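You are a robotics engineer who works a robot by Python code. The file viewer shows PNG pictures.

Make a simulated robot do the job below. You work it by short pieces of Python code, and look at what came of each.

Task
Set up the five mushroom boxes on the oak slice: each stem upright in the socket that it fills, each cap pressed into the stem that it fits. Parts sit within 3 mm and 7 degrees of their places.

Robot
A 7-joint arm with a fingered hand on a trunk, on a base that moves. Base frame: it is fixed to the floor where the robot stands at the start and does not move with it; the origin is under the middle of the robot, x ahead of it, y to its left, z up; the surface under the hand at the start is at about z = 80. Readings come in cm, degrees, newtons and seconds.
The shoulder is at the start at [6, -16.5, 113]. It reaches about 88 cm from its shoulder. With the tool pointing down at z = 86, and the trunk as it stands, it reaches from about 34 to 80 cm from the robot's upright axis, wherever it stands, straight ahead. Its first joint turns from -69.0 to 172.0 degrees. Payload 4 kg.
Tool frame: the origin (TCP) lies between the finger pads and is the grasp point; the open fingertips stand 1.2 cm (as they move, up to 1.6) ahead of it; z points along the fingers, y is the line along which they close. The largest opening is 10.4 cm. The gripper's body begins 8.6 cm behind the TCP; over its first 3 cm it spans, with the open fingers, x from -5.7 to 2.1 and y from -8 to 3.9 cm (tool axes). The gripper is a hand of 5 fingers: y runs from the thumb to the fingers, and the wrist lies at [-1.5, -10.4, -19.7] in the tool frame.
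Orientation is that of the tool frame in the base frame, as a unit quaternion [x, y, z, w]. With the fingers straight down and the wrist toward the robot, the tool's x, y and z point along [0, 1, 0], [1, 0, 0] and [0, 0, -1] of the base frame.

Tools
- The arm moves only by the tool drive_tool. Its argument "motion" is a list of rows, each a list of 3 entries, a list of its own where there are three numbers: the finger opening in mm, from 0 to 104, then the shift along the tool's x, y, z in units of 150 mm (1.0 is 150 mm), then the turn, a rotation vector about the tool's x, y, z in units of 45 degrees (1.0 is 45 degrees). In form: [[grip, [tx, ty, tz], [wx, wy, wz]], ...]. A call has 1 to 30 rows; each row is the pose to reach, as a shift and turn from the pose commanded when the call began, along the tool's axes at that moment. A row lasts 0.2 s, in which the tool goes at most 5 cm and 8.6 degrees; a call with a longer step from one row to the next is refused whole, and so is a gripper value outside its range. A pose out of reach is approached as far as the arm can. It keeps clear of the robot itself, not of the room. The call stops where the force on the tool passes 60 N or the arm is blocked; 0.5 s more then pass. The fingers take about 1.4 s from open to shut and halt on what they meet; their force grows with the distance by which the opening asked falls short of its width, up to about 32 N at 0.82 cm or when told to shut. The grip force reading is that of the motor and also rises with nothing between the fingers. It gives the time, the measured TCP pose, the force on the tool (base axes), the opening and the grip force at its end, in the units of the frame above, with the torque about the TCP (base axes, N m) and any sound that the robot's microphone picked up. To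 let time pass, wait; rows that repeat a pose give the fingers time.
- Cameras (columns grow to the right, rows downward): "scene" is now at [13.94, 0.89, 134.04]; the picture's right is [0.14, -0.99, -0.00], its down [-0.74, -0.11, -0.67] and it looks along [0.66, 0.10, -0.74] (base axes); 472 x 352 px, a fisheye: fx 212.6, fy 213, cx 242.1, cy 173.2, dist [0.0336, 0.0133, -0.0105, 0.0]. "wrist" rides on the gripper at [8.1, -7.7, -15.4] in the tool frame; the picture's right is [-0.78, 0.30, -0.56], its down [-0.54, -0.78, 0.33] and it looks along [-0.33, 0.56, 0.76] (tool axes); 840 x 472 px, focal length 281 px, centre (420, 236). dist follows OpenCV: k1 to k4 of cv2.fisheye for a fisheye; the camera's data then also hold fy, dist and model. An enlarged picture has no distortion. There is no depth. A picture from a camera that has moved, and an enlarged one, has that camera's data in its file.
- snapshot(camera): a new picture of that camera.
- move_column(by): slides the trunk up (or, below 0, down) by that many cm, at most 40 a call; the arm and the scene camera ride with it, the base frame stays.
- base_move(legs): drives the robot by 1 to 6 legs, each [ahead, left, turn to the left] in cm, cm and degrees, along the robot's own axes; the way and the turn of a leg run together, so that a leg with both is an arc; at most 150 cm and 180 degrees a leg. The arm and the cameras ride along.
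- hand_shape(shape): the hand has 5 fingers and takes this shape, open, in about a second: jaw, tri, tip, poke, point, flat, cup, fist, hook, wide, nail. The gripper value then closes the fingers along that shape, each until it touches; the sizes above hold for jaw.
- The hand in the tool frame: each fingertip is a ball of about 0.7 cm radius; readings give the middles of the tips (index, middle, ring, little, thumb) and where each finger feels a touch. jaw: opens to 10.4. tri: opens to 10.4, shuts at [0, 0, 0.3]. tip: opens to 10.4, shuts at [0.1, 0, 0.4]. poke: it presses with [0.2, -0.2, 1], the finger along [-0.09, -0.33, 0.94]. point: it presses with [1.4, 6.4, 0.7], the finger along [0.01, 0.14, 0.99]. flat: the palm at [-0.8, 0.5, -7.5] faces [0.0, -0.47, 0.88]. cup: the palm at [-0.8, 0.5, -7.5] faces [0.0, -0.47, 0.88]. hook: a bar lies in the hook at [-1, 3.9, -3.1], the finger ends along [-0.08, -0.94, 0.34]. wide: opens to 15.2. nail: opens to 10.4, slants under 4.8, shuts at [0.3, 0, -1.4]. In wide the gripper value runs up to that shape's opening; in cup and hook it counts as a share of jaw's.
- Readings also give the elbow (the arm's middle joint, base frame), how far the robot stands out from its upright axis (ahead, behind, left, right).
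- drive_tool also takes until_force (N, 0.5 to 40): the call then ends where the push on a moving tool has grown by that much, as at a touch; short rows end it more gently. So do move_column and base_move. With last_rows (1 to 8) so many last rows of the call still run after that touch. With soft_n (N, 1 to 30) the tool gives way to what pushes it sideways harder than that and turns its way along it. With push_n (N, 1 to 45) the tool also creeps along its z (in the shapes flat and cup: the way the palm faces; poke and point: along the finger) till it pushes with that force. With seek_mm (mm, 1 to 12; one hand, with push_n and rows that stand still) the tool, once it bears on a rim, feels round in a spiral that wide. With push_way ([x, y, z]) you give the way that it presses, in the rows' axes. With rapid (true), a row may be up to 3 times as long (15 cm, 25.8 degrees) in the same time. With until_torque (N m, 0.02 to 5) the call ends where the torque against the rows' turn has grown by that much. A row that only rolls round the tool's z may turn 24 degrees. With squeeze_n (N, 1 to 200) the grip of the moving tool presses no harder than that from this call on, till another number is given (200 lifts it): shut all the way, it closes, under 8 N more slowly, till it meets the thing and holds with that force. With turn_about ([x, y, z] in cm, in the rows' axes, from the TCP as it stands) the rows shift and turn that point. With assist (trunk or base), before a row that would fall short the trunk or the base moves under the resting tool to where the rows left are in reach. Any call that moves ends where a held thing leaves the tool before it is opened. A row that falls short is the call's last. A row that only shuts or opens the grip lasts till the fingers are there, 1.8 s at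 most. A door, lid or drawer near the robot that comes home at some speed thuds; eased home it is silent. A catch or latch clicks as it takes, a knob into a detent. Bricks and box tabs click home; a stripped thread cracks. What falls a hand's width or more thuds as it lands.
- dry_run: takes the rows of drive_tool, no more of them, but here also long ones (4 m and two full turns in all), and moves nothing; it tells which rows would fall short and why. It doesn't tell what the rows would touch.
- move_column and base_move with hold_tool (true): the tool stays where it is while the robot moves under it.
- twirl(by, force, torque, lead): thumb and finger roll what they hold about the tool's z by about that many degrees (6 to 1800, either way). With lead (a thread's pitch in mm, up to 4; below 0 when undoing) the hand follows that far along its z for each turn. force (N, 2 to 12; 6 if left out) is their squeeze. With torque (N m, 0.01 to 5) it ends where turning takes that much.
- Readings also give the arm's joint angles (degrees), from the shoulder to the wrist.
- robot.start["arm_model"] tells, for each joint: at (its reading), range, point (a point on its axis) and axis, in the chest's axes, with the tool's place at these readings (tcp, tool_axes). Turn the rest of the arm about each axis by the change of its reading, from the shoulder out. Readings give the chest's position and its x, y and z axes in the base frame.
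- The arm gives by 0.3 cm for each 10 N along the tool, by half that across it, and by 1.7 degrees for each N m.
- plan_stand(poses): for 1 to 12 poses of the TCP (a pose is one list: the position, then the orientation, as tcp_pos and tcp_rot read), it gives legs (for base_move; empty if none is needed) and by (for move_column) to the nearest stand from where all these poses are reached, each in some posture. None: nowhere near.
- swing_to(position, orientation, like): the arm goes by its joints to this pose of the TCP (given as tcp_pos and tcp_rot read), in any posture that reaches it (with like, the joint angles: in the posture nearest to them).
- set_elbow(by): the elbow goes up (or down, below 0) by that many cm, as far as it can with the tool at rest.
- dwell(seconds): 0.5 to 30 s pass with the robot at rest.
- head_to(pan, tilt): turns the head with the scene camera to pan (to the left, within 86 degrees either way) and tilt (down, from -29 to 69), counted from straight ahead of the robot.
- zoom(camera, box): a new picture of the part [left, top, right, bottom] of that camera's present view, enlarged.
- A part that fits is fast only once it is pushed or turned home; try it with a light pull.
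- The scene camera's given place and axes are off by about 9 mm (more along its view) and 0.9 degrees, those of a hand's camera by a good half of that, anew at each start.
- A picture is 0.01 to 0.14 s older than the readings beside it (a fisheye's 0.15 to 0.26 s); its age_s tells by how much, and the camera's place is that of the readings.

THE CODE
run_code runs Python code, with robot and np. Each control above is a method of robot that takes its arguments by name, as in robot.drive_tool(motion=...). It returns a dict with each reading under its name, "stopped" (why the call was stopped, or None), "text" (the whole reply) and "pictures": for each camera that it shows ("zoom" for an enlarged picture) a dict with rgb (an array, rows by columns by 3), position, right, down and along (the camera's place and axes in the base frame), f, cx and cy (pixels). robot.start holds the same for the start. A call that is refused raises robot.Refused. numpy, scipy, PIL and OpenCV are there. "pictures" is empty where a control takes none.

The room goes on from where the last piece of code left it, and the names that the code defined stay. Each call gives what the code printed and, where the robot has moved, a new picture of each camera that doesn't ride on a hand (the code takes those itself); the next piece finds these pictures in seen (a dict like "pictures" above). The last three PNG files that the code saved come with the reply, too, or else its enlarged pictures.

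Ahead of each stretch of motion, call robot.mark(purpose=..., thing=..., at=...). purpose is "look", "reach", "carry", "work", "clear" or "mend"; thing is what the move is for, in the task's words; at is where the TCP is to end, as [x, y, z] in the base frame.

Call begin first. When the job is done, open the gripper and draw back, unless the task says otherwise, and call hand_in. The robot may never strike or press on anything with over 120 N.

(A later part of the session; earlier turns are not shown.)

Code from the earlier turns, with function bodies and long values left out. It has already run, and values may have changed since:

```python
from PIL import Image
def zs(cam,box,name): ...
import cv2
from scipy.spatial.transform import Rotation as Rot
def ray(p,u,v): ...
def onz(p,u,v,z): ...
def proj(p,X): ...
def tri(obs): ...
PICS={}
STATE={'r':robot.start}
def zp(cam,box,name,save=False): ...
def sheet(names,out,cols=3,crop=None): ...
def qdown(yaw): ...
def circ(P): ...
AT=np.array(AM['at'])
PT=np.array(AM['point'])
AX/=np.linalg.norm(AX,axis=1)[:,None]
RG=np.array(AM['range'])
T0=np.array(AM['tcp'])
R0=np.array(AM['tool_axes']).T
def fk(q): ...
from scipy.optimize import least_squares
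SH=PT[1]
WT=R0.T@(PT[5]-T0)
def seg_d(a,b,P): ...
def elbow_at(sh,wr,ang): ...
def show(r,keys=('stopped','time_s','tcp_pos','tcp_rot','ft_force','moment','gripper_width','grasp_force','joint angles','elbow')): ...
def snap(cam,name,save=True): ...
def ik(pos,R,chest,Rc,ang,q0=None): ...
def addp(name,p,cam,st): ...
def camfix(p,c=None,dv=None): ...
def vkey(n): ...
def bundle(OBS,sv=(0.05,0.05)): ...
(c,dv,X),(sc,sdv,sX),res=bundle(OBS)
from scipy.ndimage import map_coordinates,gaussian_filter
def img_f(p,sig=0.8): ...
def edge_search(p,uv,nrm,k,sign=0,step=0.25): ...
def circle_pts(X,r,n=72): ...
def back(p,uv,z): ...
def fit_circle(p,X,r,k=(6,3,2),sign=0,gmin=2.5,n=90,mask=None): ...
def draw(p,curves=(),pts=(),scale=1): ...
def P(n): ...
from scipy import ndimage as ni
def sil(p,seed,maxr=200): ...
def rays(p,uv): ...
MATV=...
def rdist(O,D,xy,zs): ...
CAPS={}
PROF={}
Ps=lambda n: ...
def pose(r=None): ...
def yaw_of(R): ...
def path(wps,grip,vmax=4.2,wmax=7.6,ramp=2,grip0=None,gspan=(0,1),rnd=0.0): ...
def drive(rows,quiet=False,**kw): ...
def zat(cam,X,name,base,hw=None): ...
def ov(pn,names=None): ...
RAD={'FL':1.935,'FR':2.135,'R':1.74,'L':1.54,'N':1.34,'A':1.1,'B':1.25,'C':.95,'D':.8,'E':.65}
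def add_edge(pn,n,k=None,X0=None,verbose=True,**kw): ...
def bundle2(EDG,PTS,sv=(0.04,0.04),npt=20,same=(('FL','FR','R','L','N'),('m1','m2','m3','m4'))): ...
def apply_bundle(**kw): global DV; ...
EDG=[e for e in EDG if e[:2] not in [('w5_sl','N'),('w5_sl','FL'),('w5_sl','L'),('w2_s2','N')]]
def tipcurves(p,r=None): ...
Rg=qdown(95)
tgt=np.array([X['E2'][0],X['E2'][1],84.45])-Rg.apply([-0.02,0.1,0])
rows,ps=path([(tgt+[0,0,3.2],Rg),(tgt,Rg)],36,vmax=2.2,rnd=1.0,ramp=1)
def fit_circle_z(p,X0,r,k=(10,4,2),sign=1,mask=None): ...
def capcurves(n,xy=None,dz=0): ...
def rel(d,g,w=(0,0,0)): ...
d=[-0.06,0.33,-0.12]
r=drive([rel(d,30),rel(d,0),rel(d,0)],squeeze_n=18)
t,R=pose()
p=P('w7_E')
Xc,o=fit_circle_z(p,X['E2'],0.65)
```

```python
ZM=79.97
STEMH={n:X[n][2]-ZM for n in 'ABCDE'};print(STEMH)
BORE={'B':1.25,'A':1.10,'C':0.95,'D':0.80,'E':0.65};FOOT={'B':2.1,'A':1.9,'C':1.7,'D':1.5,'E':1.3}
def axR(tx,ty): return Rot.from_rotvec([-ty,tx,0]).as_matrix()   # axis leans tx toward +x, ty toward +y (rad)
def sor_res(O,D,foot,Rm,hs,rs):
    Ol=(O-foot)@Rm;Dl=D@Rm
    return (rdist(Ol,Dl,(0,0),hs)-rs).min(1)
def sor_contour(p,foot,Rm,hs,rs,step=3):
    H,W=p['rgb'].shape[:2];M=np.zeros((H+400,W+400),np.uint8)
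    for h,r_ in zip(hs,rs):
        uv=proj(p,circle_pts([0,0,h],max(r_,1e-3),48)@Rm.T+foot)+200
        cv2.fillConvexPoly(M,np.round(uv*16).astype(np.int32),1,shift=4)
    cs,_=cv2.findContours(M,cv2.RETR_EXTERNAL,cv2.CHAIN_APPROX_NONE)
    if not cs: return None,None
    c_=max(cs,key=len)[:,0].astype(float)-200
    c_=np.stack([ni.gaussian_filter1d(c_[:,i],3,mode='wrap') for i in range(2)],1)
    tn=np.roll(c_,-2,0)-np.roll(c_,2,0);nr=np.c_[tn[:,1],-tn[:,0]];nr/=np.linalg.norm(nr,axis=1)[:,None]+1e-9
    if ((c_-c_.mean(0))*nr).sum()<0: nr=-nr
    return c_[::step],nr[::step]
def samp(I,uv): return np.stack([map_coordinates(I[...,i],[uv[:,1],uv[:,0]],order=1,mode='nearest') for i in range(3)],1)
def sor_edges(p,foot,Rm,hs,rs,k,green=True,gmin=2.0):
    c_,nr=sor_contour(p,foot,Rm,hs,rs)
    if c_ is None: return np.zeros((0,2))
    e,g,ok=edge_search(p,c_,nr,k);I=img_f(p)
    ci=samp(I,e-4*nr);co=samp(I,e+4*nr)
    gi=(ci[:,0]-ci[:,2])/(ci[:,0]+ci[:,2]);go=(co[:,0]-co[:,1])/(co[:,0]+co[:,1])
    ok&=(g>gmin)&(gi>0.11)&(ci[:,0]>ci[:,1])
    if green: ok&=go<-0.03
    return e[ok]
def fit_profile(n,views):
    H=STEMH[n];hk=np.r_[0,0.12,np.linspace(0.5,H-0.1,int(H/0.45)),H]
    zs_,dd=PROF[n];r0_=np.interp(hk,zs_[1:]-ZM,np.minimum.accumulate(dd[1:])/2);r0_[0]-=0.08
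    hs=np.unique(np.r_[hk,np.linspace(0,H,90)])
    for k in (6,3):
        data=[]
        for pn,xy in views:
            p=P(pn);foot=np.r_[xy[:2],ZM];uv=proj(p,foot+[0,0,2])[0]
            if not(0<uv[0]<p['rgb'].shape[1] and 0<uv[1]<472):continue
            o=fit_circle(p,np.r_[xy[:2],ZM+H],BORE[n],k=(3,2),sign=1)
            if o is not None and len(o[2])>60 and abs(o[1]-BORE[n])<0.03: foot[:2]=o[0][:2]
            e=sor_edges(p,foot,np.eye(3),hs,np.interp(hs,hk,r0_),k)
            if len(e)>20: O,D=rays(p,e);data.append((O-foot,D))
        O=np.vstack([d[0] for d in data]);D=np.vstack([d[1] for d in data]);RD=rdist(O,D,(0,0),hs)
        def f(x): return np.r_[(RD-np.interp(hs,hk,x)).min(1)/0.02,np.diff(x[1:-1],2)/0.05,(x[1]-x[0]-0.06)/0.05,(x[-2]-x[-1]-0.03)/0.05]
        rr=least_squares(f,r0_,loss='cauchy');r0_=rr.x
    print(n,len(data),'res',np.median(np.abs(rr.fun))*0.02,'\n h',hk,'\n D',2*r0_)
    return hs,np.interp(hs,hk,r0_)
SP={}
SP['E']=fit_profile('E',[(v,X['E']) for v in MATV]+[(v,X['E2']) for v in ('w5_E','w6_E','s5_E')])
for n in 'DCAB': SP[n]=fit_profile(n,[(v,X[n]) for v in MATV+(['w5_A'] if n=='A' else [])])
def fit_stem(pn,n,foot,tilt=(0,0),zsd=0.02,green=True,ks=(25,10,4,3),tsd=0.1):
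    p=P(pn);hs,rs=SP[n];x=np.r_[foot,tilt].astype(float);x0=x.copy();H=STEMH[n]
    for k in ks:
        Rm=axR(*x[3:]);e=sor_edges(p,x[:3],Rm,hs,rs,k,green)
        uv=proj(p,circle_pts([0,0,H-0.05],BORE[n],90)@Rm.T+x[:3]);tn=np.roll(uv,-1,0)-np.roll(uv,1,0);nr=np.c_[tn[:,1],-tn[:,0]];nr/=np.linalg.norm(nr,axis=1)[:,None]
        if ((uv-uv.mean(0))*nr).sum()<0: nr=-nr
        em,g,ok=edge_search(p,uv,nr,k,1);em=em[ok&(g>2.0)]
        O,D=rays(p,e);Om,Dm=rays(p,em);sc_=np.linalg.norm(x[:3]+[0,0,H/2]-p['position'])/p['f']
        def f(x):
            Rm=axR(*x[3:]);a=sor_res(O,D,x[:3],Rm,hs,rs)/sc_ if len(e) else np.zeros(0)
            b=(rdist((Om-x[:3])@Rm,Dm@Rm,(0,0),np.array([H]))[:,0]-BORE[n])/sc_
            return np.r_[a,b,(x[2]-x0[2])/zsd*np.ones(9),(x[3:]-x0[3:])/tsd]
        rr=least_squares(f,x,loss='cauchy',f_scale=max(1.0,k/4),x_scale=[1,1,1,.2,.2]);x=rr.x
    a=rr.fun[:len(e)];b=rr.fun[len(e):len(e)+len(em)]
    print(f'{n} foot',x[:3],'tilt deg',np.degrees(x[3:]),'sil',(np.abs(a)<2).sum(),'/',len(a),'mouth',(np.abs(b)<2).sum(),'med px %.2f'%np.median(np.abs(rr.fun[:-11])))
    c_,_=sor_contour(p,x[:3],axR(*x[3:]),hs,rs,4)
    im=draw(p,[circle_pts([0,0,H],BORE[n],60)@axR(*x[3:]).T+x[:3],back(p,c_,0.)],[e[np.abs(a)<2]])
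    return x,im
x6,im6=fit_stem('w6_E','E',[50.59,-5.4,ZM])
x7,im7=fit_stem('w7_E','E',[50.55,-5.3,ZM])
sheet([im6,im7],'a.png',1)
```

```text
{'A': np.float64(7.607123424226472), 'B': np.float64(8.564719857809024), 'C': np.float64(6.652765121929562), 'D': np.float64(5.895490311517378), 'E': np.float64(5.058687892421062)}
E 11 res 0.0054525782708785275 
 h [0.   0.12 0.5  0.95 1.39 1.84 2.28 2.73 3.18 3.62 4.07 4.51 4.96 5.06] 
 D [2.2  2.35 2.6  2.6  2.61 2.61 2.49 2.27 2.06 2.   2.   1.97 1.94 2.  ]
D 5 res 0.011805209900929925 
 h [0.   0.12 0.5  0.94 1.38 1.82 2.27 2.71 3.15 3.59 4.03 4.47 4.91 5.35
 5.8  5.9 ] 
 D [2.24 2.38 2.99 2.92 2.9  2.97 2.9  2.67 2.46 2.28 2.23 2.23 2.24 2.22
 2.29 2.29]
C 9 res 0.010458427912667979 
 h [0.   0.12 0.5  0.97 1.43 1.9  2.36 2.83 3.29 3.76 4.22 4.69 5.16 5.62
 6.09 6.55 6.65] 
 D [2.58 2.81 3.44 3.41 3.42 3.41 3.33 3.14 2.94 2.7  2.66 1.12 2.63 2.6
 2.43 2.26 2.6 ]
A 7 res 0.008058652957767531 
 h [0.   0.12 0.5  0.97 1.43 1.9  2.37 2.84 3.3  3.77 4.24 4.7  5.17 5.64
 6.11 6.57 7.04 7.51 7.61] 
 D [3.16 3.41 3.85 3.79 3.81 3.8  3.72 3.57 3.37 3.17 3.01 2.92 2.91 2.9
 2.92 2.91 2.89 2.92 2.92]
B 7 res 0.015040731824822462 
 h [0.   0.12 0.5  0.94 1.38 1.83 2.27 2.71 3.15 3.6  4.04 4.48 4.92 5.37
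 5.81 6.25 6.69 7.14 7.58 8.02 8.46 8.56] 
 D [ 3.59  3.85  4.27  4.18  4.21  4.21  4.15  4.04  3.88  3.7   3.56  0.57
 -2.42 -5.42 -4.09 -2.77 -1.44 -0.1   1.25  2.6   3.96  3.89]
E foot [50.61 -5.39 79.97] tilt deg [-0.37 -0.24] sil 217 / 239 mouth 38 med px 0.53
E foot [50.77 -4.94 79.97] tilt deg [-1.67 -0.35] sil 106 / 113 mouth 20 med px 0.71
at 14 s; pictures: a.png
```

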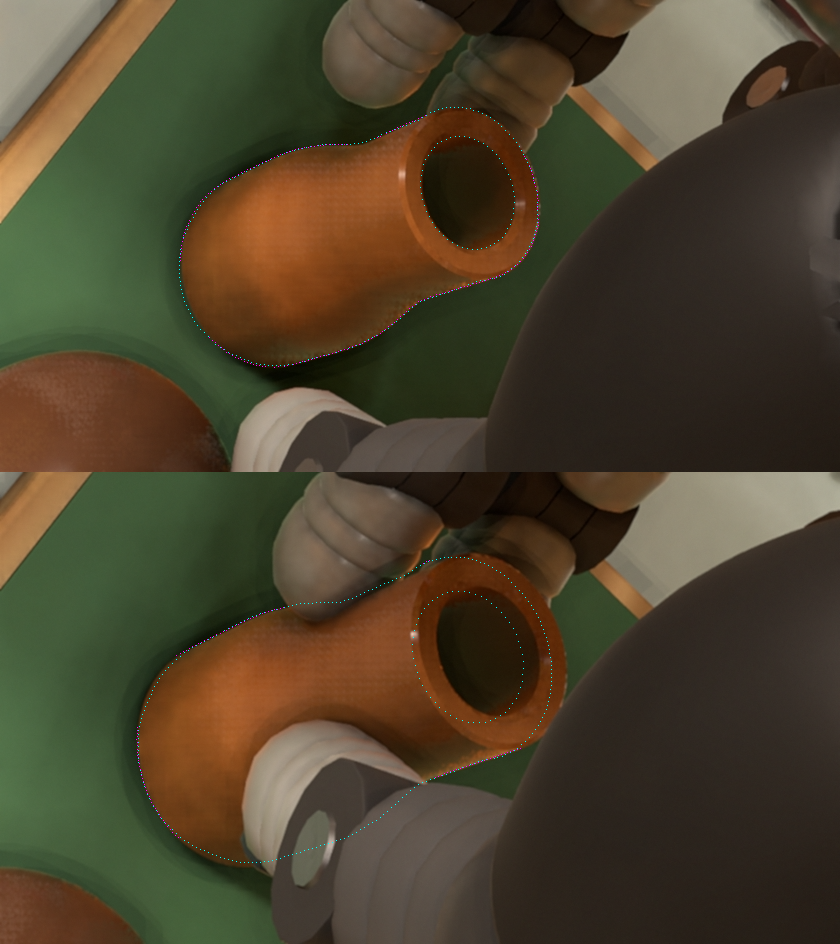

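```python
def prof(n,x):
    H=STEMH[n];c,h1,h2,rn,rf,cr=x
    hs=np.unique(np.r_[np.linspace(0,0.5,11),np.linspace(0.5,H,70),H+0.06])
    u=np.clip((hs-h1)/(h2-h1),0,1);r_=rf+(rn-rf)*(0.5-0.5*np.cos(np.pi*u))
    r_=r_-cr*np.clip(1-hs/c,0,1);r_[-1]-=0.04
    return hs,r_
def fit_profile(n,views):
    H=STEMH[n];x=np.array([0.3,1.8,0.62*H,BORE[n]+0.35,FOOT[n],0.2]);x0=x.copy()
    for k in (6,3):
        data=[];hs,rs=prof(n,x)
        for pn,xy in views:
            p=P(pn);foot=np.r_[xy[:2],ZM];uv=proj(p,foot+[0,0,2])[0]
            if not(0<uv[0]<p['rgb'].shape[1] and 0<uv[1]<472):continue
            o=fit_circle(p,np.r_[xy[:2],ZM+H],BORE[n],k=(3,2),sign=1)
            if o is not None and len(o[2])>60 and abs(o[1]-BORE[n])<0.03: foot[:2]=o[0][:2]
            e=sor_edges(p,foot,np.eye(3),hs,rs,k)
            if len(e)>20: O,D=rays(p,e);data.append((O-foot,D))
        O=np.vstack([d[0] for d in data]);D=np.vstack([d[1] for d in data]);RD=rdist(O,D,(0,0),hs)
        rr=least_squares(lambda x:np.r_[(RD-prof(n,x)[1]).min(1)/0.02,(x-x0)/[.05,.3,.5,.05,.05,.05]],x,loss='soft_l1');x=rr.x
    print(n,len(data),'res %.3f'%(np.median(np.abs(rr.fun))*0.02),x)
    return prof(n,x)
SP['E']=fit_profile('E',[(v,X['E']) for v in MATV]+[(v,X['E2']) for v in ('w5_E','w6_E','s5_E')])
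for n in 'DCAB': SP[n]=fit_profile(n,[(v,X[n]) for v in MATV+(['w5_A'] if n=='A' else [])])
def find_mouth(p,Xm,rb,win=0.6):
    """coarse search of the dark bore near Xm (horizontal circle), then edge fit"""
    I=img_f(p).sum(2);best=None
    a=circle_pts([0,0,0],1,36)
    for dx in np.arange(-win,win+.01,0.04):
        for dy in np.arange(-win,win+.01,0.04):
            C=np.array(Xm)+[dx,dy,0];ui=proj(p,C+a*(rb-0.06));uo=proj(p,C+a*(rb+0.06))
            s_=np.clip(map_coordinates(I,[uo[:,1],uo[:,0]],order=0,mode='nearest')-map_coordinates(I,[ui[:,1],ui[:,0]],order=0,mode='nearest'),-20,50).sum()
            if best is None or s_>best[0]: best=(s_,C)
    return fit_circle(p,best[1],rb,k=(5,3,3),sign=1,gmin=1.5)
def fit_stem(pn,n,foot,tilt=(0,0),zsd=0.02,green=True,ks=(20,8,4,3),tsd=0.1,quiet=False):
    p=P(pn);hs,rs=SP[n];x=np.r_[foot,tilt].astype(float);x0=x.copy();H=STEMH[n]
    Xm=x[:3]+axR(*x[3:])@[0,0,H];o=find_mouth(p,Xm,BORE[n]);em=o[2];x[:2]+=(o[0]-Xm)[:2];Om,Dm=rays(p,em)
    for k in ks:
        Rm=axR(*x[3:]);e=sor_edges(p,x[:3],Rm,hs,rs,k,green)
        O,D=rays(p,e);sc_=np.linalg.norm(x[:3]+[0,0,H/2]-p['position'])/p['f']
        def f(x):
            Rm=axR(*x[3:]);a=sor_res(O,D,x[:3],Rm,hs,rs)/sc_ if len(e) else np.zeros(0)
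            b=(rdist((Om-x[:3])@Rm,Dm@Rm,(0,0),np.array([H]))[:,0]-BORE[n])/sc_
            return np.r_[a,b,(x[2]-x0[2])/zsd*np.ones(9),(x[3:]-x0[3:])/tsd]
        rr=least_squares(f,x,loss='cauchy',f_scale=max(1.0,k/4),x_scale=[1,1,1,.2,.2]);x=rr.x
    a=rr.fun[:len(e)];b=rr.fun[len(e):len(e)+len(em)]
    if not quiet: print(f'{n} foot',x[:3],'tilt deg',np.degrees(x[3:]),'sil',(np.abs(a)<2).sum(),'/',len(a),'mouth',(np.abs(b)<2).sum(),'med px %.2f'%np.median(np.abs(rr.fun[:-11])))
    c_,_=sor_contour(p,x[:3],axR(*x[3:]),hs,rs,4)
    im=draw(p,[circle_pts([0,0,H],BORE[n],60)@axR(*x[3:]).T+x[:3],back(p,c_,0.)],[e[np.abs(a)<2]])
    return x,im
x6,im6=fit_stem('w6_E','E',[50.59,-5.4,ZM])
x7,im7=fit_stem('w7_E','E',[50.6,-5.1,ZM])
x7b,_=fit_stem('w7_E','E',[50.6,-5.1,ZM],zsd=1)
sheet([im6,im7],'a.png',1)
```

```text
E 11 res 0.007 [0.42 1.82 3.56 1.   1.3  0.26]
D 5 res 0.012 [0.45 1.89 3.91 1.14 1.47 0.36]
C 9 res 0.008 [0.45 1.79 4.46 1.3  1.7  0.43]
A 6 res 0.006 [0.38 1.73 4.97 1.46 1.9  0.39]
B 7 res 0.009 [0.35 1.64 5.53 1.61 2.1  0.38]
E foot [50.61 -5.39 79.97] tilt deg [-0.21 -0.08] sil 238 / 242 mouth 76 med px 0.39
E foot [50.7  -5.03 79.96] tilt deg [1.04 2.92] sil 180 / 180 mouth 50 med px 0.39
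E foot [50.72 -5.   79.9 ] tilt deg [1.3  3.09] sil 180 / 180 mouth 50 med px 0.35
at 14 s; pictures: a.png
```

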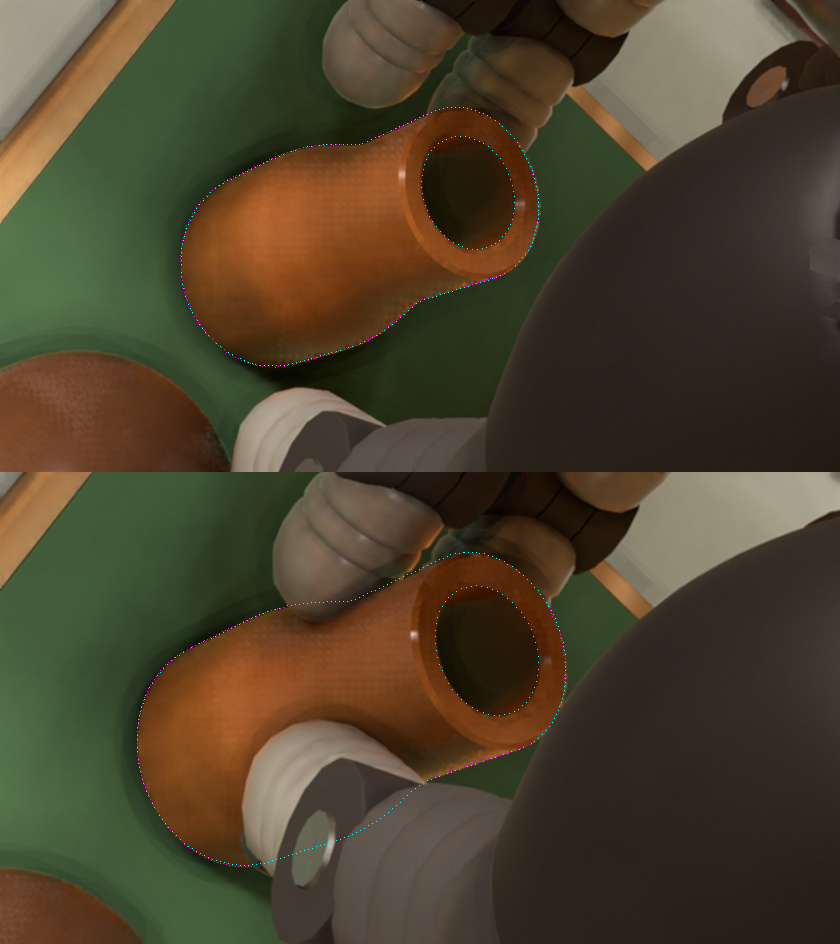

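```python
S1=np.array([np.array([42.0,12.8,106.1])*(1-u)*v+np.array([46.9,54.7,106])*u*v+np.array([28.2,14.6,79.3])*(1-u)*(1-v)+np.array([32.8,56.4,79.3])*u*(1-v) for u in np.linspace(0,1,40) for v in np.linspace(0,1,25)])
S2=np.array([np.array([73,-35.7,106])*(1-u)*v+np.array([68.5,-77,106])*u*v+np.array([59.4,-34.8,79.3])*(1-u)*(1-v)+np.array([55,-76,79.3])*u*(1-v) for u in np.linspace(0,1,40) for v in np.linspace(0,1,25)])
ARB=np.array([[37.35+r_*np.cos(a),-1.5+r_*np.sin(a),z] for a in np.linspace(0,6.28,24) for r_,z in ((5,94.5),(5,91),(5,87),(2,97.5))])
def clear(ps):
    out={}
    for nm,off,rad in (('cam',[8.1,-7.7,-15.9],3.2),('wrist',WT,5.5),('palm',[-1.8,-3,-10],5.0)):
        C=np.array([t+R.apply(off) for t,R in ps])
        for on,O in (('sign',S1),('sign2',S2),('arb',ARB)):
            d=np.linalg.norm(C[:,None]-O[None],axis=2).min()-rad
            if d<8: out[nm+'-'+on]=round(float(d),1)
    return out
def inhand(x,r=None):
    t,R=pose(r);return R.inv().apply(x[:3]-t),R.inv().apply(axR(*x[3:])[:,2])
def place_pose(held,target,yaw):
    ft,ax=held;R=qdown(yaw);a=R.apply(ax);v=np.cross(a,[0,0,1]);s_=np.linalg.norm(v)
    R=Rot.from_rotvec(v/max(s_,1e-9)*np.arcsin(s_))*R
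    return np.array(target)-R.apply(ft),R
HELD=inhand(x7);print(HELD)
tp,Rp=place_pose(HELD,X['N']+[0,0,3.2],95);t,R=pose()
rows,ps=path([(t+[0,0,8],R),([58,10,96],Rp),([tp[0],tp[1]-3,tp[2]+3.5],Rp),(tp,Rp)],0,rnd=3)
print(len(rows),tp,clear(ps));print(robot.dry_run(motion=rows)['text'].split('\n')[0])
robot.mark(purpose='carry',thing='smallest stem',at=[float(v) for v in tp-[0,0,4.2]])
r=drive(rows)
snap('wrist','w8');t,R=pose()
zat('wrist',t+R.apply(HELD[0])+[0,0,1.5],'w8_E','w8',hw=70)
Image.fromarray(ov('w8_E',['N','L','R'])).save('a.png')
```

```text
(array([-0.19,  0.52,  4.71]), array([-0.03,  0.04, -1.  ]))
15 [58.33 35.32 91.37] {'cam-sign': 3.8, 'palm-arb': 6.8}
every row is in reach
stopped=None | time_s=17.2 | tcp_pos=[58.58, 35.28, 91.13] | tcp_rot=[-0.044, 0.999, 0.022, 0.011] | ft_force=[1.2, 0.5, -0.3] | moment=[0.0, 0.0, 0.0] | gripper_width=1.67 | grasp_force=12.7 | joint angles=[46.5, 32.0, -56.4, 85.1, 77.9, -60.8, -42.2] | elbow=[42.34, -2.48, 110.16]
   yaw 95.1 {'touch': [[0.5, 0.96, 0.35], [-0.67, 1.35, 0.3], None, None, [0.0, -0.51, 0.19]], "joints allow a turn about the tool's z of": [160.0, -140.0]}
at 17 s; pictures: scene, w8.png, a.png
```

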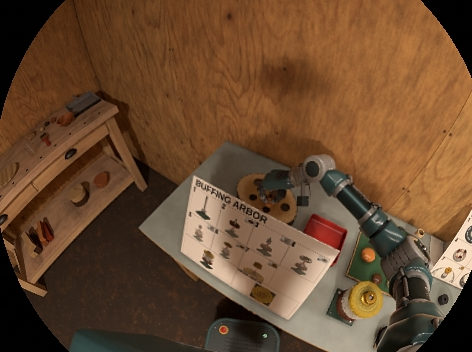

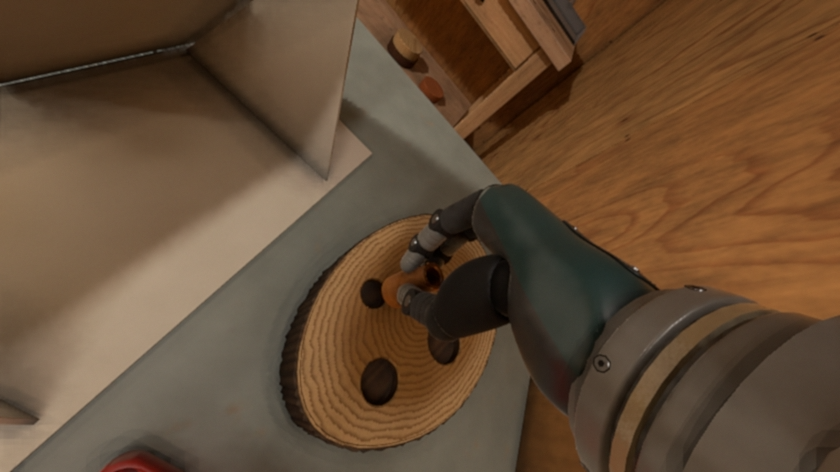

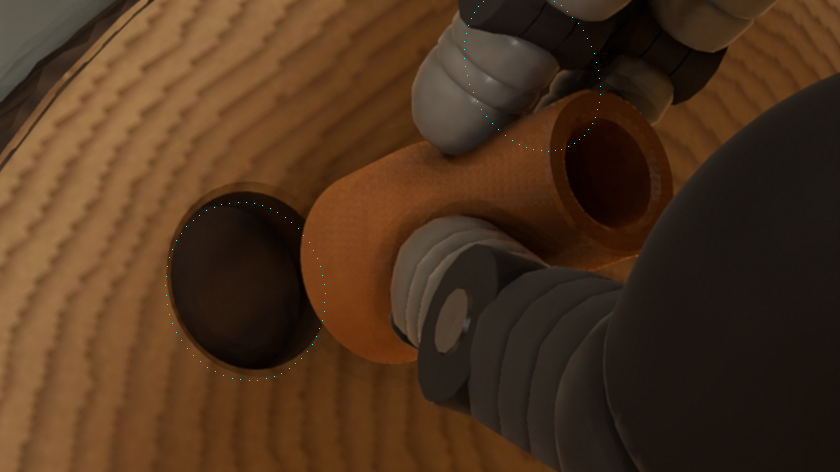

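```python
print(r['fingertips'])
t,R=pose();ft=t+R.apply(HELD[0]);ax=R.apply(HELD[1])
x8,im8=fit_stem('w8_E','E',ft,ax[:2],zsd=0.15,green=False,ks=(10,5,3,3))
x8b,_=fit_stem('w8_E','E',ft,ax[:2],zsd=3,green=False,ks=(10,5,3,3))
print('pred',ft,np.degrees(ax[:2]),'inhand',inhand(x8))
def meas_socket(pn,n,k=(14,5,3),mask=None):
    p=P(pn);o=fit_circle(p,X[n],RAD[n],k=k,sign=1,mask=mask,gmin=2.0)
    print(pn,n,o[0],'D=%.3f'%(2*o[1]),len(o[2]),round(o[3],2),'vs',X[n]);return o
oN=meas_socket('w8_E','N')
zat('wrist',X['R'],'w8_R','w8');oR=meas_socket('w8_R','R')
sheet([im8,draw(P('w8_E'),pts=[oN[2]])],'a.png',1)
def chest(r=None):
    r=r or STATE['r'];return np.array(r['chest position']),np.array(r['chest axes']).T
def sim_ik(q,ps,r=None,W=np.ones(7)):
    ch,Rc=chest(r);q=np.array(q,float);out=[]
    t0,R0m,_=fk(q);tp_,Rp_=pose(r);off=Rc.T@(tp_-ch)-t0
    for t,R in ps:
        pc=Rc.T@(t-ch)-off;Rt=Rc.T@R.as_matrix()
        for it in range(12):
            t1,R1,Pj=fk(q);e=np.r_[pc-t1,Rot.from_matrix(Rt@R1.T).as_rotvec()]
            J=np.zeros((6,7))
            for j in range(7):
                dq=q.copy();dq[j]+=0.01;t2,R2,_=fk(dq);J[:,j]=np.r_[t2-t1,Rot.from_matrix(R2@R1.T).as_rotvec()]/0.01
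            dq=W*(np.linalg.pinv(J*W)@e);q=q+dq*min(1,3/np.abs(dq).max())
        Pj=fk(q)[2];out.append((q.copy(),Rc@Pj[3]+ch,Rc@Pj[5]+ch))
    return out
r7={k:PICS['w7'][k] for k in ('tcp_pos','tcp_rot','chest position','chest axes')}
o=sim_ik([10.3,81.3,-46.7,89.4,126.5,-50.6,-100.2],ps,r7);print(o[-1],r['joint angles'],r['elbow'])
print('forearm-sign',seg_d(np.array(r['elbow']),t+R.apply(WT),S1))
```

```text
[[0.76, 1.25, 0.34], [-0.88, 1.74, 0.4], [-2.44, -0.4, -6.56], [-3.76, -0.46, -7.06], [0.21, -0.91, 0.18]]
E foot [58.87 35.82 86.65] tilt deg [1.24 2.37] sil 183 / 190 mouth 60 med px 0.42
E foot [58.87 35.8  86.68] tilt deg [1.15 2.34] sil 193 / 197 mouth 60 med px 0.42
pred [58.82 36.03 86.46] [0.14 0.12] inhand (array([-0.23,  0.32,  4.5 ]), array([-0.05,  0.08, -1.  ]))
w8_E N [58.52 36.32 83.5 ] D=2.795 47 0.43 vs [58.58 36.08 83.5 ]
w8_R R [62.51 30.31 83.47] D=3.491 90 0.16 vs [62.47 30.13 83.47]
(array([ 46.33,  31.51, -55.85,  85.14,  77.42, -61.21, -42.09]), array([ 42.22,  -2.26, 110.08]), array([ 60.08,  24.35, 110.77])) [46.5, 32.0, -56.4, 85.1, 77.9, -60.8, -42.2] [42.34, -2.48, 110.16]
forearm-sign 9.84732488267727
at 17 s; pictures: a.png
```

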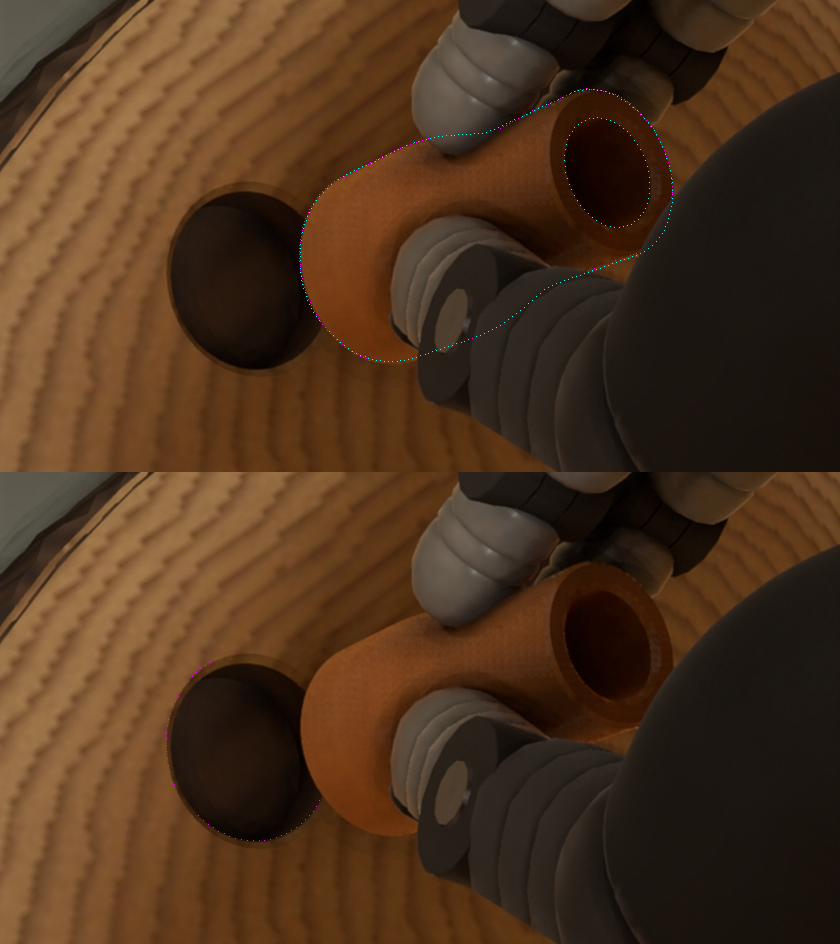

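```python
def meas_socket(pn,n,win=0.5):
    p=P(pn);o=find_mouth(p,X[n],RAD[n],win);o=fit_circle(p,o[0],RAD[n],k=(3,3),sign=1,gmin=2.0)
    print(pn,n,o[0],'D=%.3f'%(2*o[1]),len(o[2]),round(o[3],2),'vs',X[n]);return o
oN=meas_socket('w8_E','N')
p=P('w8_R');im=dict(p);im['rgb']=np.clip(255*(p['rgb']/255.)**0.55,0,255).astype(np.uint8)
a=draw(im,[circle_pts(oR[0]-[0,0,d_],oR[1],40) for d_ in (0,0.8,1.2)])
sheet([a,draw(P('w8_E'),pts=[oN[2]])],'a.png',1)
```

```text
w8_E N [58.56 36.27 83.5 ] D=2.684 67 0.2 vs [58.58 36.08 83.5 ]
at 17 s; pictures: a.png
```

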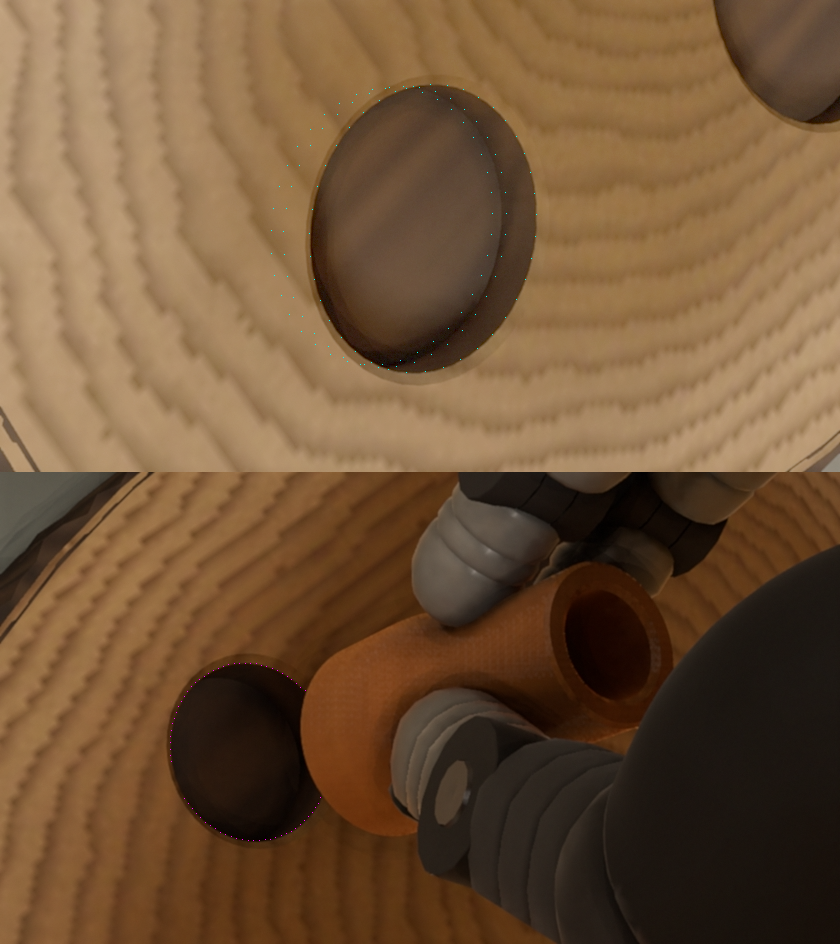

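```python
HELD=inhand(x8)
tp,Rp=place_pose(HELD,oN[0]+[0,0,0.55],95)
rows,ps=path([(tp,Rp)],0,vmax=1.2,wmax=2,ramp=1);print(len(rows),tp)
r=drive(rows)
snap('wrist','w9',False);t,R=pose()
ft=t+R.apply(HELD[0]);ax=R.apply(HELD[1])
zat('wrist',ft+[0,0,1.5],'w9_E','w9',hw=60)
x9,im9=fit_stem('w9_E','E',ft,ax[:2],zsd=0.1,green=False,ks=(6,4,3));print('pred',ft,np.degrees(ax[:2]))
p=P('w9_E');sheet([im9,draw(p,[circle_pts(oN[0],RAD['N'])])],'a.png',1)
```

```text
4 [58.17 35.55 88.49]
stopped=None | time_s=18.4 | tcp_pos=[57.96, 35.87, 88.42] | tcp_rot=[-0.043, 0.998, 0.041, 0.023] | ft_force=[-0.2, 0.5, 0.0] | moment=[0.02, 0.01, 0.07] | gripper_width=1.76 | grasp_force=12.7 | joint angles=[43.0, 31.5, -56.3, 84.2, 77.0, -56.0, -45.5] | elbow=[41.27, -2.28, 109.01]
   yaw 95.0 {'touch': [[0.34, 0.98, 0.27], [-0.69, 1.29, 0.27], None, None, [-0.04, -0.54, 0.22]], "joints allow a turn about the tool's z of": [170.0, -140.0]}
E foot [58.39 36.36 83.88] tilt deg [-0.13 -0.03] sil 228 / 250 mouth 79 med px 0.47
pred [58.35 36.58 83.98] [-0.04  0.13]
at 18 s; pictures: scene, a.png
```

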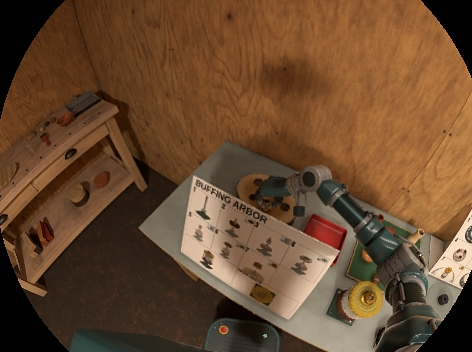

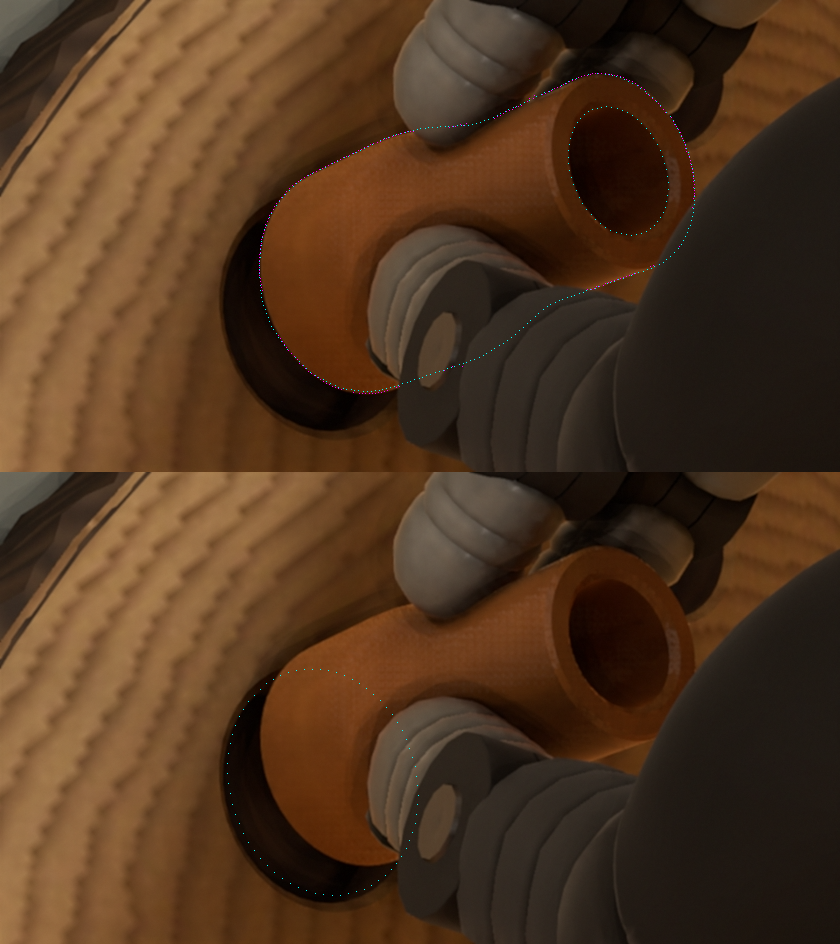

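```python
def arc_fit(p,X0,r_,mask,k=(12,4,3),sign=1,gmin=2.0):
    Xc=np.array(X0,float)
    for kk in k:
        uv=proj(p,circle_pts(Xc,r_,120));tn=np.roll(uv,-1,0)-np.roll(uv,1,0);nr=np.c_[tn[:,1],-tn[:,0]];nr/=np.linalg.norm(nr,axis=1)[:,None]
        if ((uv-uv.mean(0))*nr).sum()<0: nr=-nr
        e,g,ok=edge_search(p,uv,nr,kk,sign);ok&=(g>gmin)&mask(e);B=back(p,e[ok],Xc[2])
        rr=least_squares(lambda x:(np.hypot(B[:,0]-x[0],B[:,1]-x[1])-r_)/0.012,Xc[:2],loss='cauchy');Xc[:2]=rr.x
    return Xc,int((np.abs(rr.fun)<1.5).sum())
def outside_stem(p,n,x):
    def m(e):
        O,D=rays(p,e);return sor_res(O,D,x[:3],axR(*x[3:]),*SP[n])>0.08
    return m
Xs,cnt=arc_fit(p,oN[0],RAD['N'],outside_stem(p,'E',x9));print(Xs,cnt)
def wrows(deltas,g):
    R=pose()[1];return [rel(R.inv().apply(d_),g) for d_ in deltas]
dxy=(Xs-x9[:3])[:2];print(dxy)
robot.mark(purpose='carry',thing='smallest stem',at=[float(v) for v in t+[*dxy,-1.3]])
r=drive(wrows([[*dxy,z] for z in (-0.1,-0.4,-0.7,-1.0,-1.3,-1.55,-1.8)],0),until_force=5)
snap('wrist','w10',False);t,R=pose();HELD=inhand(x9,PICS['w9'])
ft=t+R.apply(HELD[0]);print('foot by pose',ft)
zat('wrist',ft+[0,0,2.5],'w10_E','w10',hw=60)
x10,im10=fit_stem('w10_E','E',ft,(0,0),zsd=0.3,green=False,ks=(6,4,3))
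Image.fromarray(im10).save('a.png')
```

```text
[58.54 36.17 83.5 ] 60
[ 0.15 -0.19]
stopped=None | time_s=20.3 | tcp_pos=[57.99, 35.69, 86.78] | tcp_rot=[-0.043, 0.998, 0.045, 0.022] | ft_force=[0.2, 0.2, -0.3] | moment=[-0.01, -0.01, -0.02] | gripper_width=1.65 | grasp_force=14.3 | joint angles=[41.7, 30.9, -56.1, 81.9, 77.9, -54.6, -48.4] | elbow=[40.79, -2.56, 108.36]
   yaw 95.1 {'touch': [[0.45, 1.04, 0.38], [-0.63, 1.35, 0.33], None, None, [0.05, -0.52, 0.19]], "joints allow a turn about the tool's z of": [180.0, -130.0]}
foot by pose [58.41 36.22 82.24]
E foot [58.35 36.22 82.24] tilt deg [ 0.22 -0.35] sil 153 / 169 mouth 31 med px 0.85
at 20 s; pictures: scene, a.png
```

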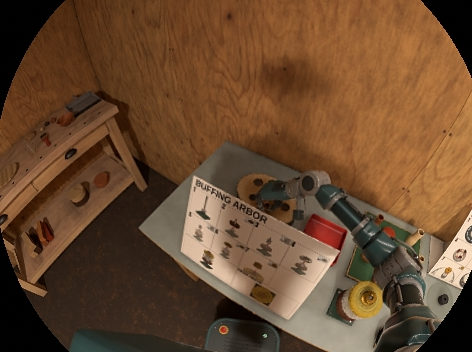

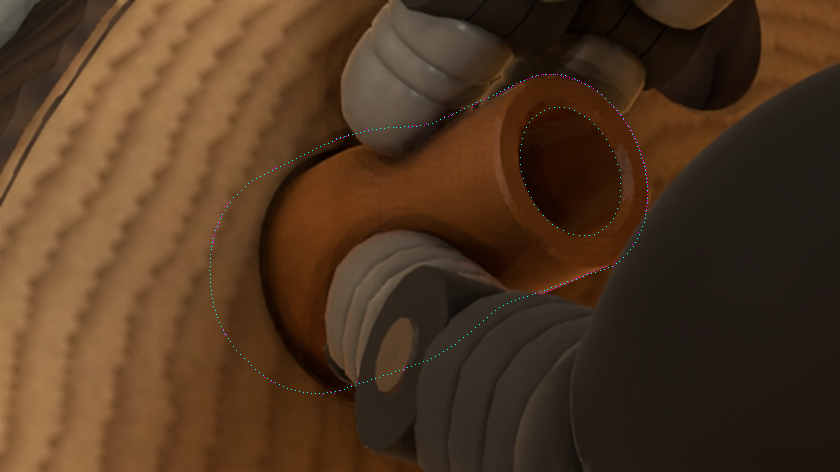

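```python
r=drive(wrows([[0.02,0,z] for z in (-0.15,-0.3,-0.45,-0.6,-0.75,-0.9)],0),until_force=4)
snap('wrist','w11',False);t,R=pose()
ft=t+R.apply(HELD[0]);print('foot by pose',ft)
zat('wrist',ft+[0,0,2.5],'w11_E','w11',hw=60)
p=P('w11_E');o=find_mouth(p,ft+[0,0,STEMH['E']],BORE['E']);print(o[0],2*o[1],len(o[2]))
p8=P('w8_E');im=dict(p8);im['rgb']=np.clip(255*(p8['rgb']/255.)**0.5,0,255).astype(np.uint8)
sheet([draw(p,[circle_pts(Xs,RAD['N']),circle_pts(ft+[0,0,STEMH['E']],BORE['E'])]),draw(im,[circle_pts(oN[0]-[0,0,d_],oN[1],40) for d_ in (0,1.0,1.5)])],'a.png',1)
```

```text
stopped=stopped in row 4: the force on the tool changed by as much as was asked; the commanded pose now lies on the row's line, as far along as the tool got | time_s=21.6 | tcp_pos=[58.1, 35.49, 86.66] | tcp_rot=[-0.043, 0.998, 0.045, 0.021] | ft_force=[0.1, -0.1, 0.5] | moment=[0.0, -0.03, 0.01] | gripper_width=1.57 | grasp_force=17.3 | joint angles=[41.6, 30.9, -56.0, 81.7, 78.0, -54.6, -48.7] | elbow=[40.88, -2.64, 108.1]
   yaw 95.1 {'touch': [[0.44, 1.01, 0.23], [-0.72, 1.38, 0.25], None, None, [-0.11, -0.5, 0.17]], "joints allow a turn about the tool's z of": [180.0, -130.0], 'stopped in row 4': "the force on the tool changed by as much as was asked; the commanded pose now lies on the row's line, as far along as the tool got"}
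foot by pose [58.51 36.02 82.12]
[58.37 36.29 87.18] 1.3168928558290895 70
at 22 s; pictures: scene, a.png
```

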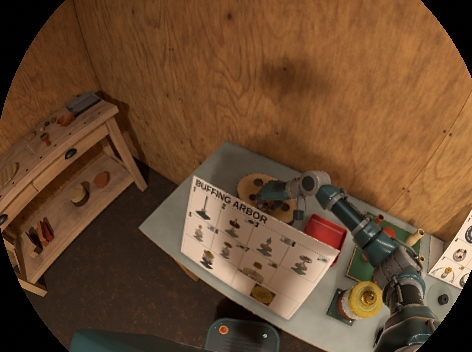

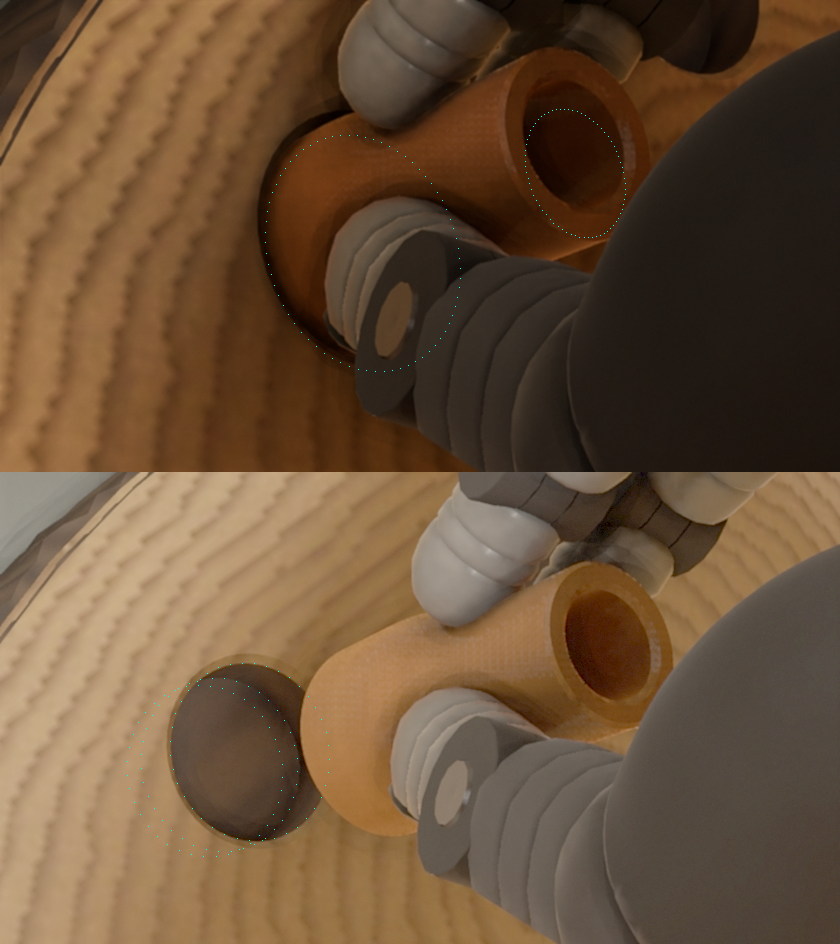

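```python
def lin(a,b,step=3.0):
    n=int(max(np.linalg.norm(np.array(b[0])-a[0])/step,(a[1].inv()*b[1]).magnitude()/0.12,1))+1
    rv=(a[1].inv()*b[1]).as_rotvec()
    return [(np.array(a[0])+(np.array(b[0])-a[0])*u,a[1]*Rot.from_rotvec(rv*u)) for u in np.linspace(0,1,n+1)[1:]]
def armclear(ps,q=None,verbose=True):
    o=sim_ik(STATE['r']['joint angles'] if q is None else q,ps);ch,Rc=chest();sh=Rc@SH+ch
    a=min(min(seg_d(e,w_,S1),seg_d(sh,e,S1)) for _,e,w_ in o);b=min(min(seg_d(e,w_,ARB),seg_d(sh,e,ARB)) for _,e,w_ in o)
    Q=np.array([x[0] for x in o]);m=np.minimum(Q-RG[:,0],RG[:,1]-Q).min(0)
    if verbose: print('  axis-sign %.1f axis-arb %.1f'%(a,b),'elbow',o[-1][1].round(),'q',o[-1][0].round(),'margin',m.min().round(),clear(ps))
    return o[-1][0]
def chain(wp,q,start):
    ps=[];a=start
    for b in wp: ps+=lin(a,b);a=b
    return armclear(ps,q),a
q=r['joint angles'];cur=pose()
for n,sn,y1,y2 in [('D','L',60,95),('C','R',30,80),('A','FL',60,75),('B','FR',25,60)]:
    g=np.r_[X[n][:2],X[n][2]-0.6];s_=np.r_[X[sn][:2],82.5+STEMH[n]-0.6]
    print(n,sn)
    q,cur=chain([(cur[0]+[0,0,8],cur[1]),(np.array([59,10,98.]),qdown((y1+yaw_of(cur[1]))/2)),(g+[0,0,8],qdown(y1)),(g,qdown(y1))],q,cur)
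    q,cur=chain([(g+[0,0,11],qdown(y1)),(np.array([59,10,99.]),qdown(y2)),(s_+[0,0,9],qdown(y2)),(s_,qdown(y2))],q,cur)
```

```text
D L
  axis-sign 8.7 axis-arb 11.8 elbow [ 27. -26. 130.] q [  25.   93.  -85.   72.  178.  -45. -124.] margin -14.0 {'cam-sign': 3.4}
  axis-sign 12.7 axis-arb 7.3 elbow [ 38.   0. 105.] q [  38.   26. -104.  -55.  169. -122. -146.] margin -67.0 {'cam-sign': 6.3}
C R
  axis-sign 6.7 axis-arb 9.9 elbow [ 32. -22. 123.] q [  44.   77. -105.    6.  182.  -96. -126.] margin -72.0 {'cam-sign': 6.3, 'palm-sign2': 5.6}
  axis-sign 33.7 axis-arb 30.6 elbow [ 30. -23. 122.] q [  36.   77. -135.    6.  218. -105. -140.] margin -54.0 {'cam-sign': 6.6, 'palm-sign2': 6.7}
A FL
  axis-sign 34.1 axis-arb 31.0 elbow [ 29. -24. 122.] q [  33.   77. -173.    7.  254. -111. -146.] margin -90.0 {'cam-sign': 6.7}
  axis-sign 32.1 axis-arb 31.4 elbow [ 43. -14. 132.] q [  98.   52. -238.   50.  256.  -98. -154.] margin -106.0 {}
B FR
  axis-sign 31.4 axis-arb 34.0 elbow [ 33. -23. 135.] q [ 131.   73. -244.    9.  234. -108. -119.] margin -97.0 {'cam-sign': 7.1, 'wrist-sign2': 7.3, 'palm-sign2': 3.7}
  axis-sign 35.5 axis-arb 36.8 elbow [ 29. -24. 137.] q [ 167.   74. -248.    9.  201. -111. -116.] margin -111.0 {'palm-sign2': 4.0}
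at 22 s; pictures: none, as the robot has not moved
```

```python
def fkJ(q):
    R=np.eye(3);t=np.zeros(3);Pj=[];Aj=[]
    for i in range(7):
        Pj.append(R@PT[i]+t);Aj.append(R@AX[i])
        a=np.radians(q[i]-AT[i]);K=np.array([[0,-AX[i][2],AX[i][1]],[AX[i][2],0,-AX[i][0]],[-AX[i][1],AX[i][0],0]])
        Ri=np.eye(3)+np.sin(a)*K+(1-np.cos(a))*K@K
        t=R@(PT[i]-Ri@PT[i])+t;R=R@Ri
    tc=R@T0+t;Pj=np.array(Pj);Aj=np.array(Aj)
    return tc,R@R0,Pj,np.radians(1)*np.vstack([np.cross(Aj,tc-Pj).T,Aj.T])
def sim_ik(q,ps,r=None):
    ch,Rc=chest(r);q=np.array(q,float);out=[]
    for t,R in ps:
        pc=Rc.T@(t-ch);Rt=Rc.T@R.as_matrix()
        for it in range(15):
            t1,R1,Pj,J=fkJ(q);e=np.r_[pc-t1,Rot.from_matrix(Rt@R1.T).as_rotvec()]
            if np.abs(e).max()<2e-3:break
            dq=np.linalg.pinv(J)@e;q=q+dq*min(1,3/np.abs(dq).max())
        out.append((q.copy(),Rc@Pj[3]+ch,Rc@Pj[5]+ch))
    return out
q0=r['joint angles'];c0=pose()
for n,sn,y2s in [('D','L',(75,95))]:
  for y1 in (-10,10,30):
    g=np.r_[X[n][:2],X[n][2]-0.6];s_=np.r_[X[sn][:2],82.5+STEMH[n]-0.6]
    print(n,sn,y1)
    q,cur=chain([(c0[0]+[0,0,8],c0[1]),(np.array([60,10,98.]),qdown((y1+95)/2)),(g+[0,0,8],qdown(y1)),(g,qdown(y1))],q0,c0)
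    for y2 in y2s: chain([(g+[0,0,11],qdown(y1)),(np.array([60,10,99.]),qdown(y2)),(s_+[0,0,9],qdown(y2)),(s_,qdown(y2))],q,cur)
```

```text
D L -10
  axis-sign 8.7 axis-arb 11.8 elbow [ 21. -27. 131.] q [  66.  103. -122.  100.   -3.  -15.  109.] margin 25.0 {'cam-sign': 3.4}
  axis-sign 15.4 axis-arb 21.9 elbow [ 49.  15. 132.] q [-83. 175.  28.  72.  31.   8.  87.] margin -29.0 {'cam-sign': 3.6}
  axis-sign 17.7 axis-arb 21.9 elbow [ 49.  15. 130.] q [-87. 175.  30.  62.  15.  27.  85.] margin -28.0 {'cam-sign': 6.3}
D L 10
  axis-sign 8.7 axis-arb 11.8 elbow [ 18. -27. 129.] q [  85.  107. -135.   93.  128.   -5.  -44.] margin 12.0 {'cam-sign': 3.4}
  axis-sign 10.4 axis-arb 19.1 elbow [ 46.   4. 115.] q [ 61.  23. -81.  72.  73. -42. -12.] margin 26.0 {'cam-sign': 3.6}
  axis-sign 12.8 axis-arb 22.5 elbow [ 48.   6. 117.] q [ 67.  20. -89.  62. 102. -45. -49.] margin 26.0 {'cam-sign': 6.3}
D L 30
  axis-sign 8.7 axis-arb 11.8 elbow [ 22. -27. 131.] q [  69.  101. -124.   85.  181.  -21. -107.] margin -17.0 {'cam-sign': 3.4}
  axis-sign 6.0 axis-arb 13.8 elbow [ 43.   5. 110.] q [ 49.  20. -61.  72.  61. -53. -18.] margin -8.0 {'cam-sign': 3.6}
  axis-sign 8.4 axis-arb 17.6 elbow [ 45.   7. 112.] q [ 56.  18. -68.  62.  84. -56. -48.] margin -8.0 {'cam-sign': 6.3}
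at 22 s; pictures: none, as the robot has not moved
```

```python
for n,ys in [('D',(75,90,105,120)),('C',(10,50,70,90)),('B',(10,40,70)),('A',(30,60,90))]:
  for y1 in ys:
    g=np.r_[X[n][:2],X[n][2]-0.6]
    print(n,y1,end='')
    q,cur=chain([(c0[0]+[0,0,8],c0[1]),(np.array([60,10,97.]),qdown(95)),(g+[0,0,7],qdown(y1)),(g,qdown(y1))],q0,c0)
```

```text
D 75  axis-sign 8.7 axis-arb 11.8 elbow [ 28. -25. 128.] q [  10.   89.  -65.   65.  166.  -57. -127.] margin -4.0 {'cam-sign': 3.4}
D 90  axis-sign 8.7 axis-arb 11.8 elbow [ 28. -25. 126.] q [   8.   85.  -55.   59.  151.  -68. -130.] margin 7.0 {'cam-sign': 3.4}
D 105  axis-sign 8.7 axis-arb 11.8 elbow [ 29. -24. 123.] q [  10.   80.  -48.   54.  136.  -79. -136.] margin 21.0 {'cam-sign': 3.4}
D 120  axis-sign 8.7 axis-arb 11.8 elbow [ 30. -23. 121.] q [  15.   76.  -45.   52.  123.  -87. -143.] margin 27.0 {'cam-sign': 3.4}
C 10  axis-sign 8.7 axis-arb 11.8 elbow [ 28. -25. 128.] q [ 14.  90. -62.  74. 155. -12. -60.] margin 9.0 {'cam-sign': 3.4, 'palm-sign2': 6.7}
C 50  axis-sign 8.7 axis-arb 11.8 elbow [ 29. -24. 122.] q [ 12.  78. -43.  50. 145. -54. -95.] margin 13.0 {'cam-sign': 3.4, 'palm-sign2': 4.6}
C 70  axis-sign 8.7 axis-arb 11.8 elbow [ 33. -20. 118.] q [  27.   67.  -38.   31.  125.  -77. -110.] margin 29.0 {'cam-sign': 3.4, 'wrist-sign2': 7.7, 'palm-sign2': 3.8}
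C 90  axis-sign 8.7 axis-arb 11.8 elbow [ 40. -15. 119.] q [  49.   58.  -43.    9.  105.  -96. -132.] margin 4.0 {'cam-sign': 3.4, 'wrist-sign2': 4.4, 'palm-sign2': 3.4}
B 10  axis-sign 8.7 axis-arb 11.8 elbow [ 31. -22. 121.] q [ 22.  74. -42.  58. 105. -32. -28.] margin 45.0 {'cam-sign': 3.4, 'palm-sign2': 4.4}
B 40  axis-sign 8.7 axis-arb 11.8 elbow [ 36. -18. 117.] q [ 35.  63. -36.  32. 114. -60. -78.] margin 30.0 {'cam-sign': 3.4, 'wrist-sign2': 5.0, 'palm-sign2': 3.3}
B 70  axis-sign 8.7 axis-arb 11.8 elbow [ 43. -13. 122.] q [  62.   55.  -42.    8.   99.  -90. -109.] margin 3.0 {'cam-sign': 3.4, 'wrist-sign2': 0.1, 'palm-sign2': 3.3}
A 30  axis-sign 8.7 axis-arb 11.8 elbow [ 33. -20. 118.] q [ 28.  67. -45.  74.  85. -35. -18.] margin 45.0 {'cam-sign': 3.4}
A 60  axis-sign 8.7 axis-arb 11.8 elbow [ 36. -17. 115.] q [ 34.  59. -40.  57. 104. -57. -69.] margin 45.0 {'cam-sign': 3.4}
A 90  axis-sign 8.7 axis-arb 11.8 elbow [ 42. -10. 116.] q [  50.   48.  -43.   30.  101.  -82. -105.] margin 28.0 {'cam-sign': 3.4}
at 22 s; pictures: none, as the robot has not moved
```

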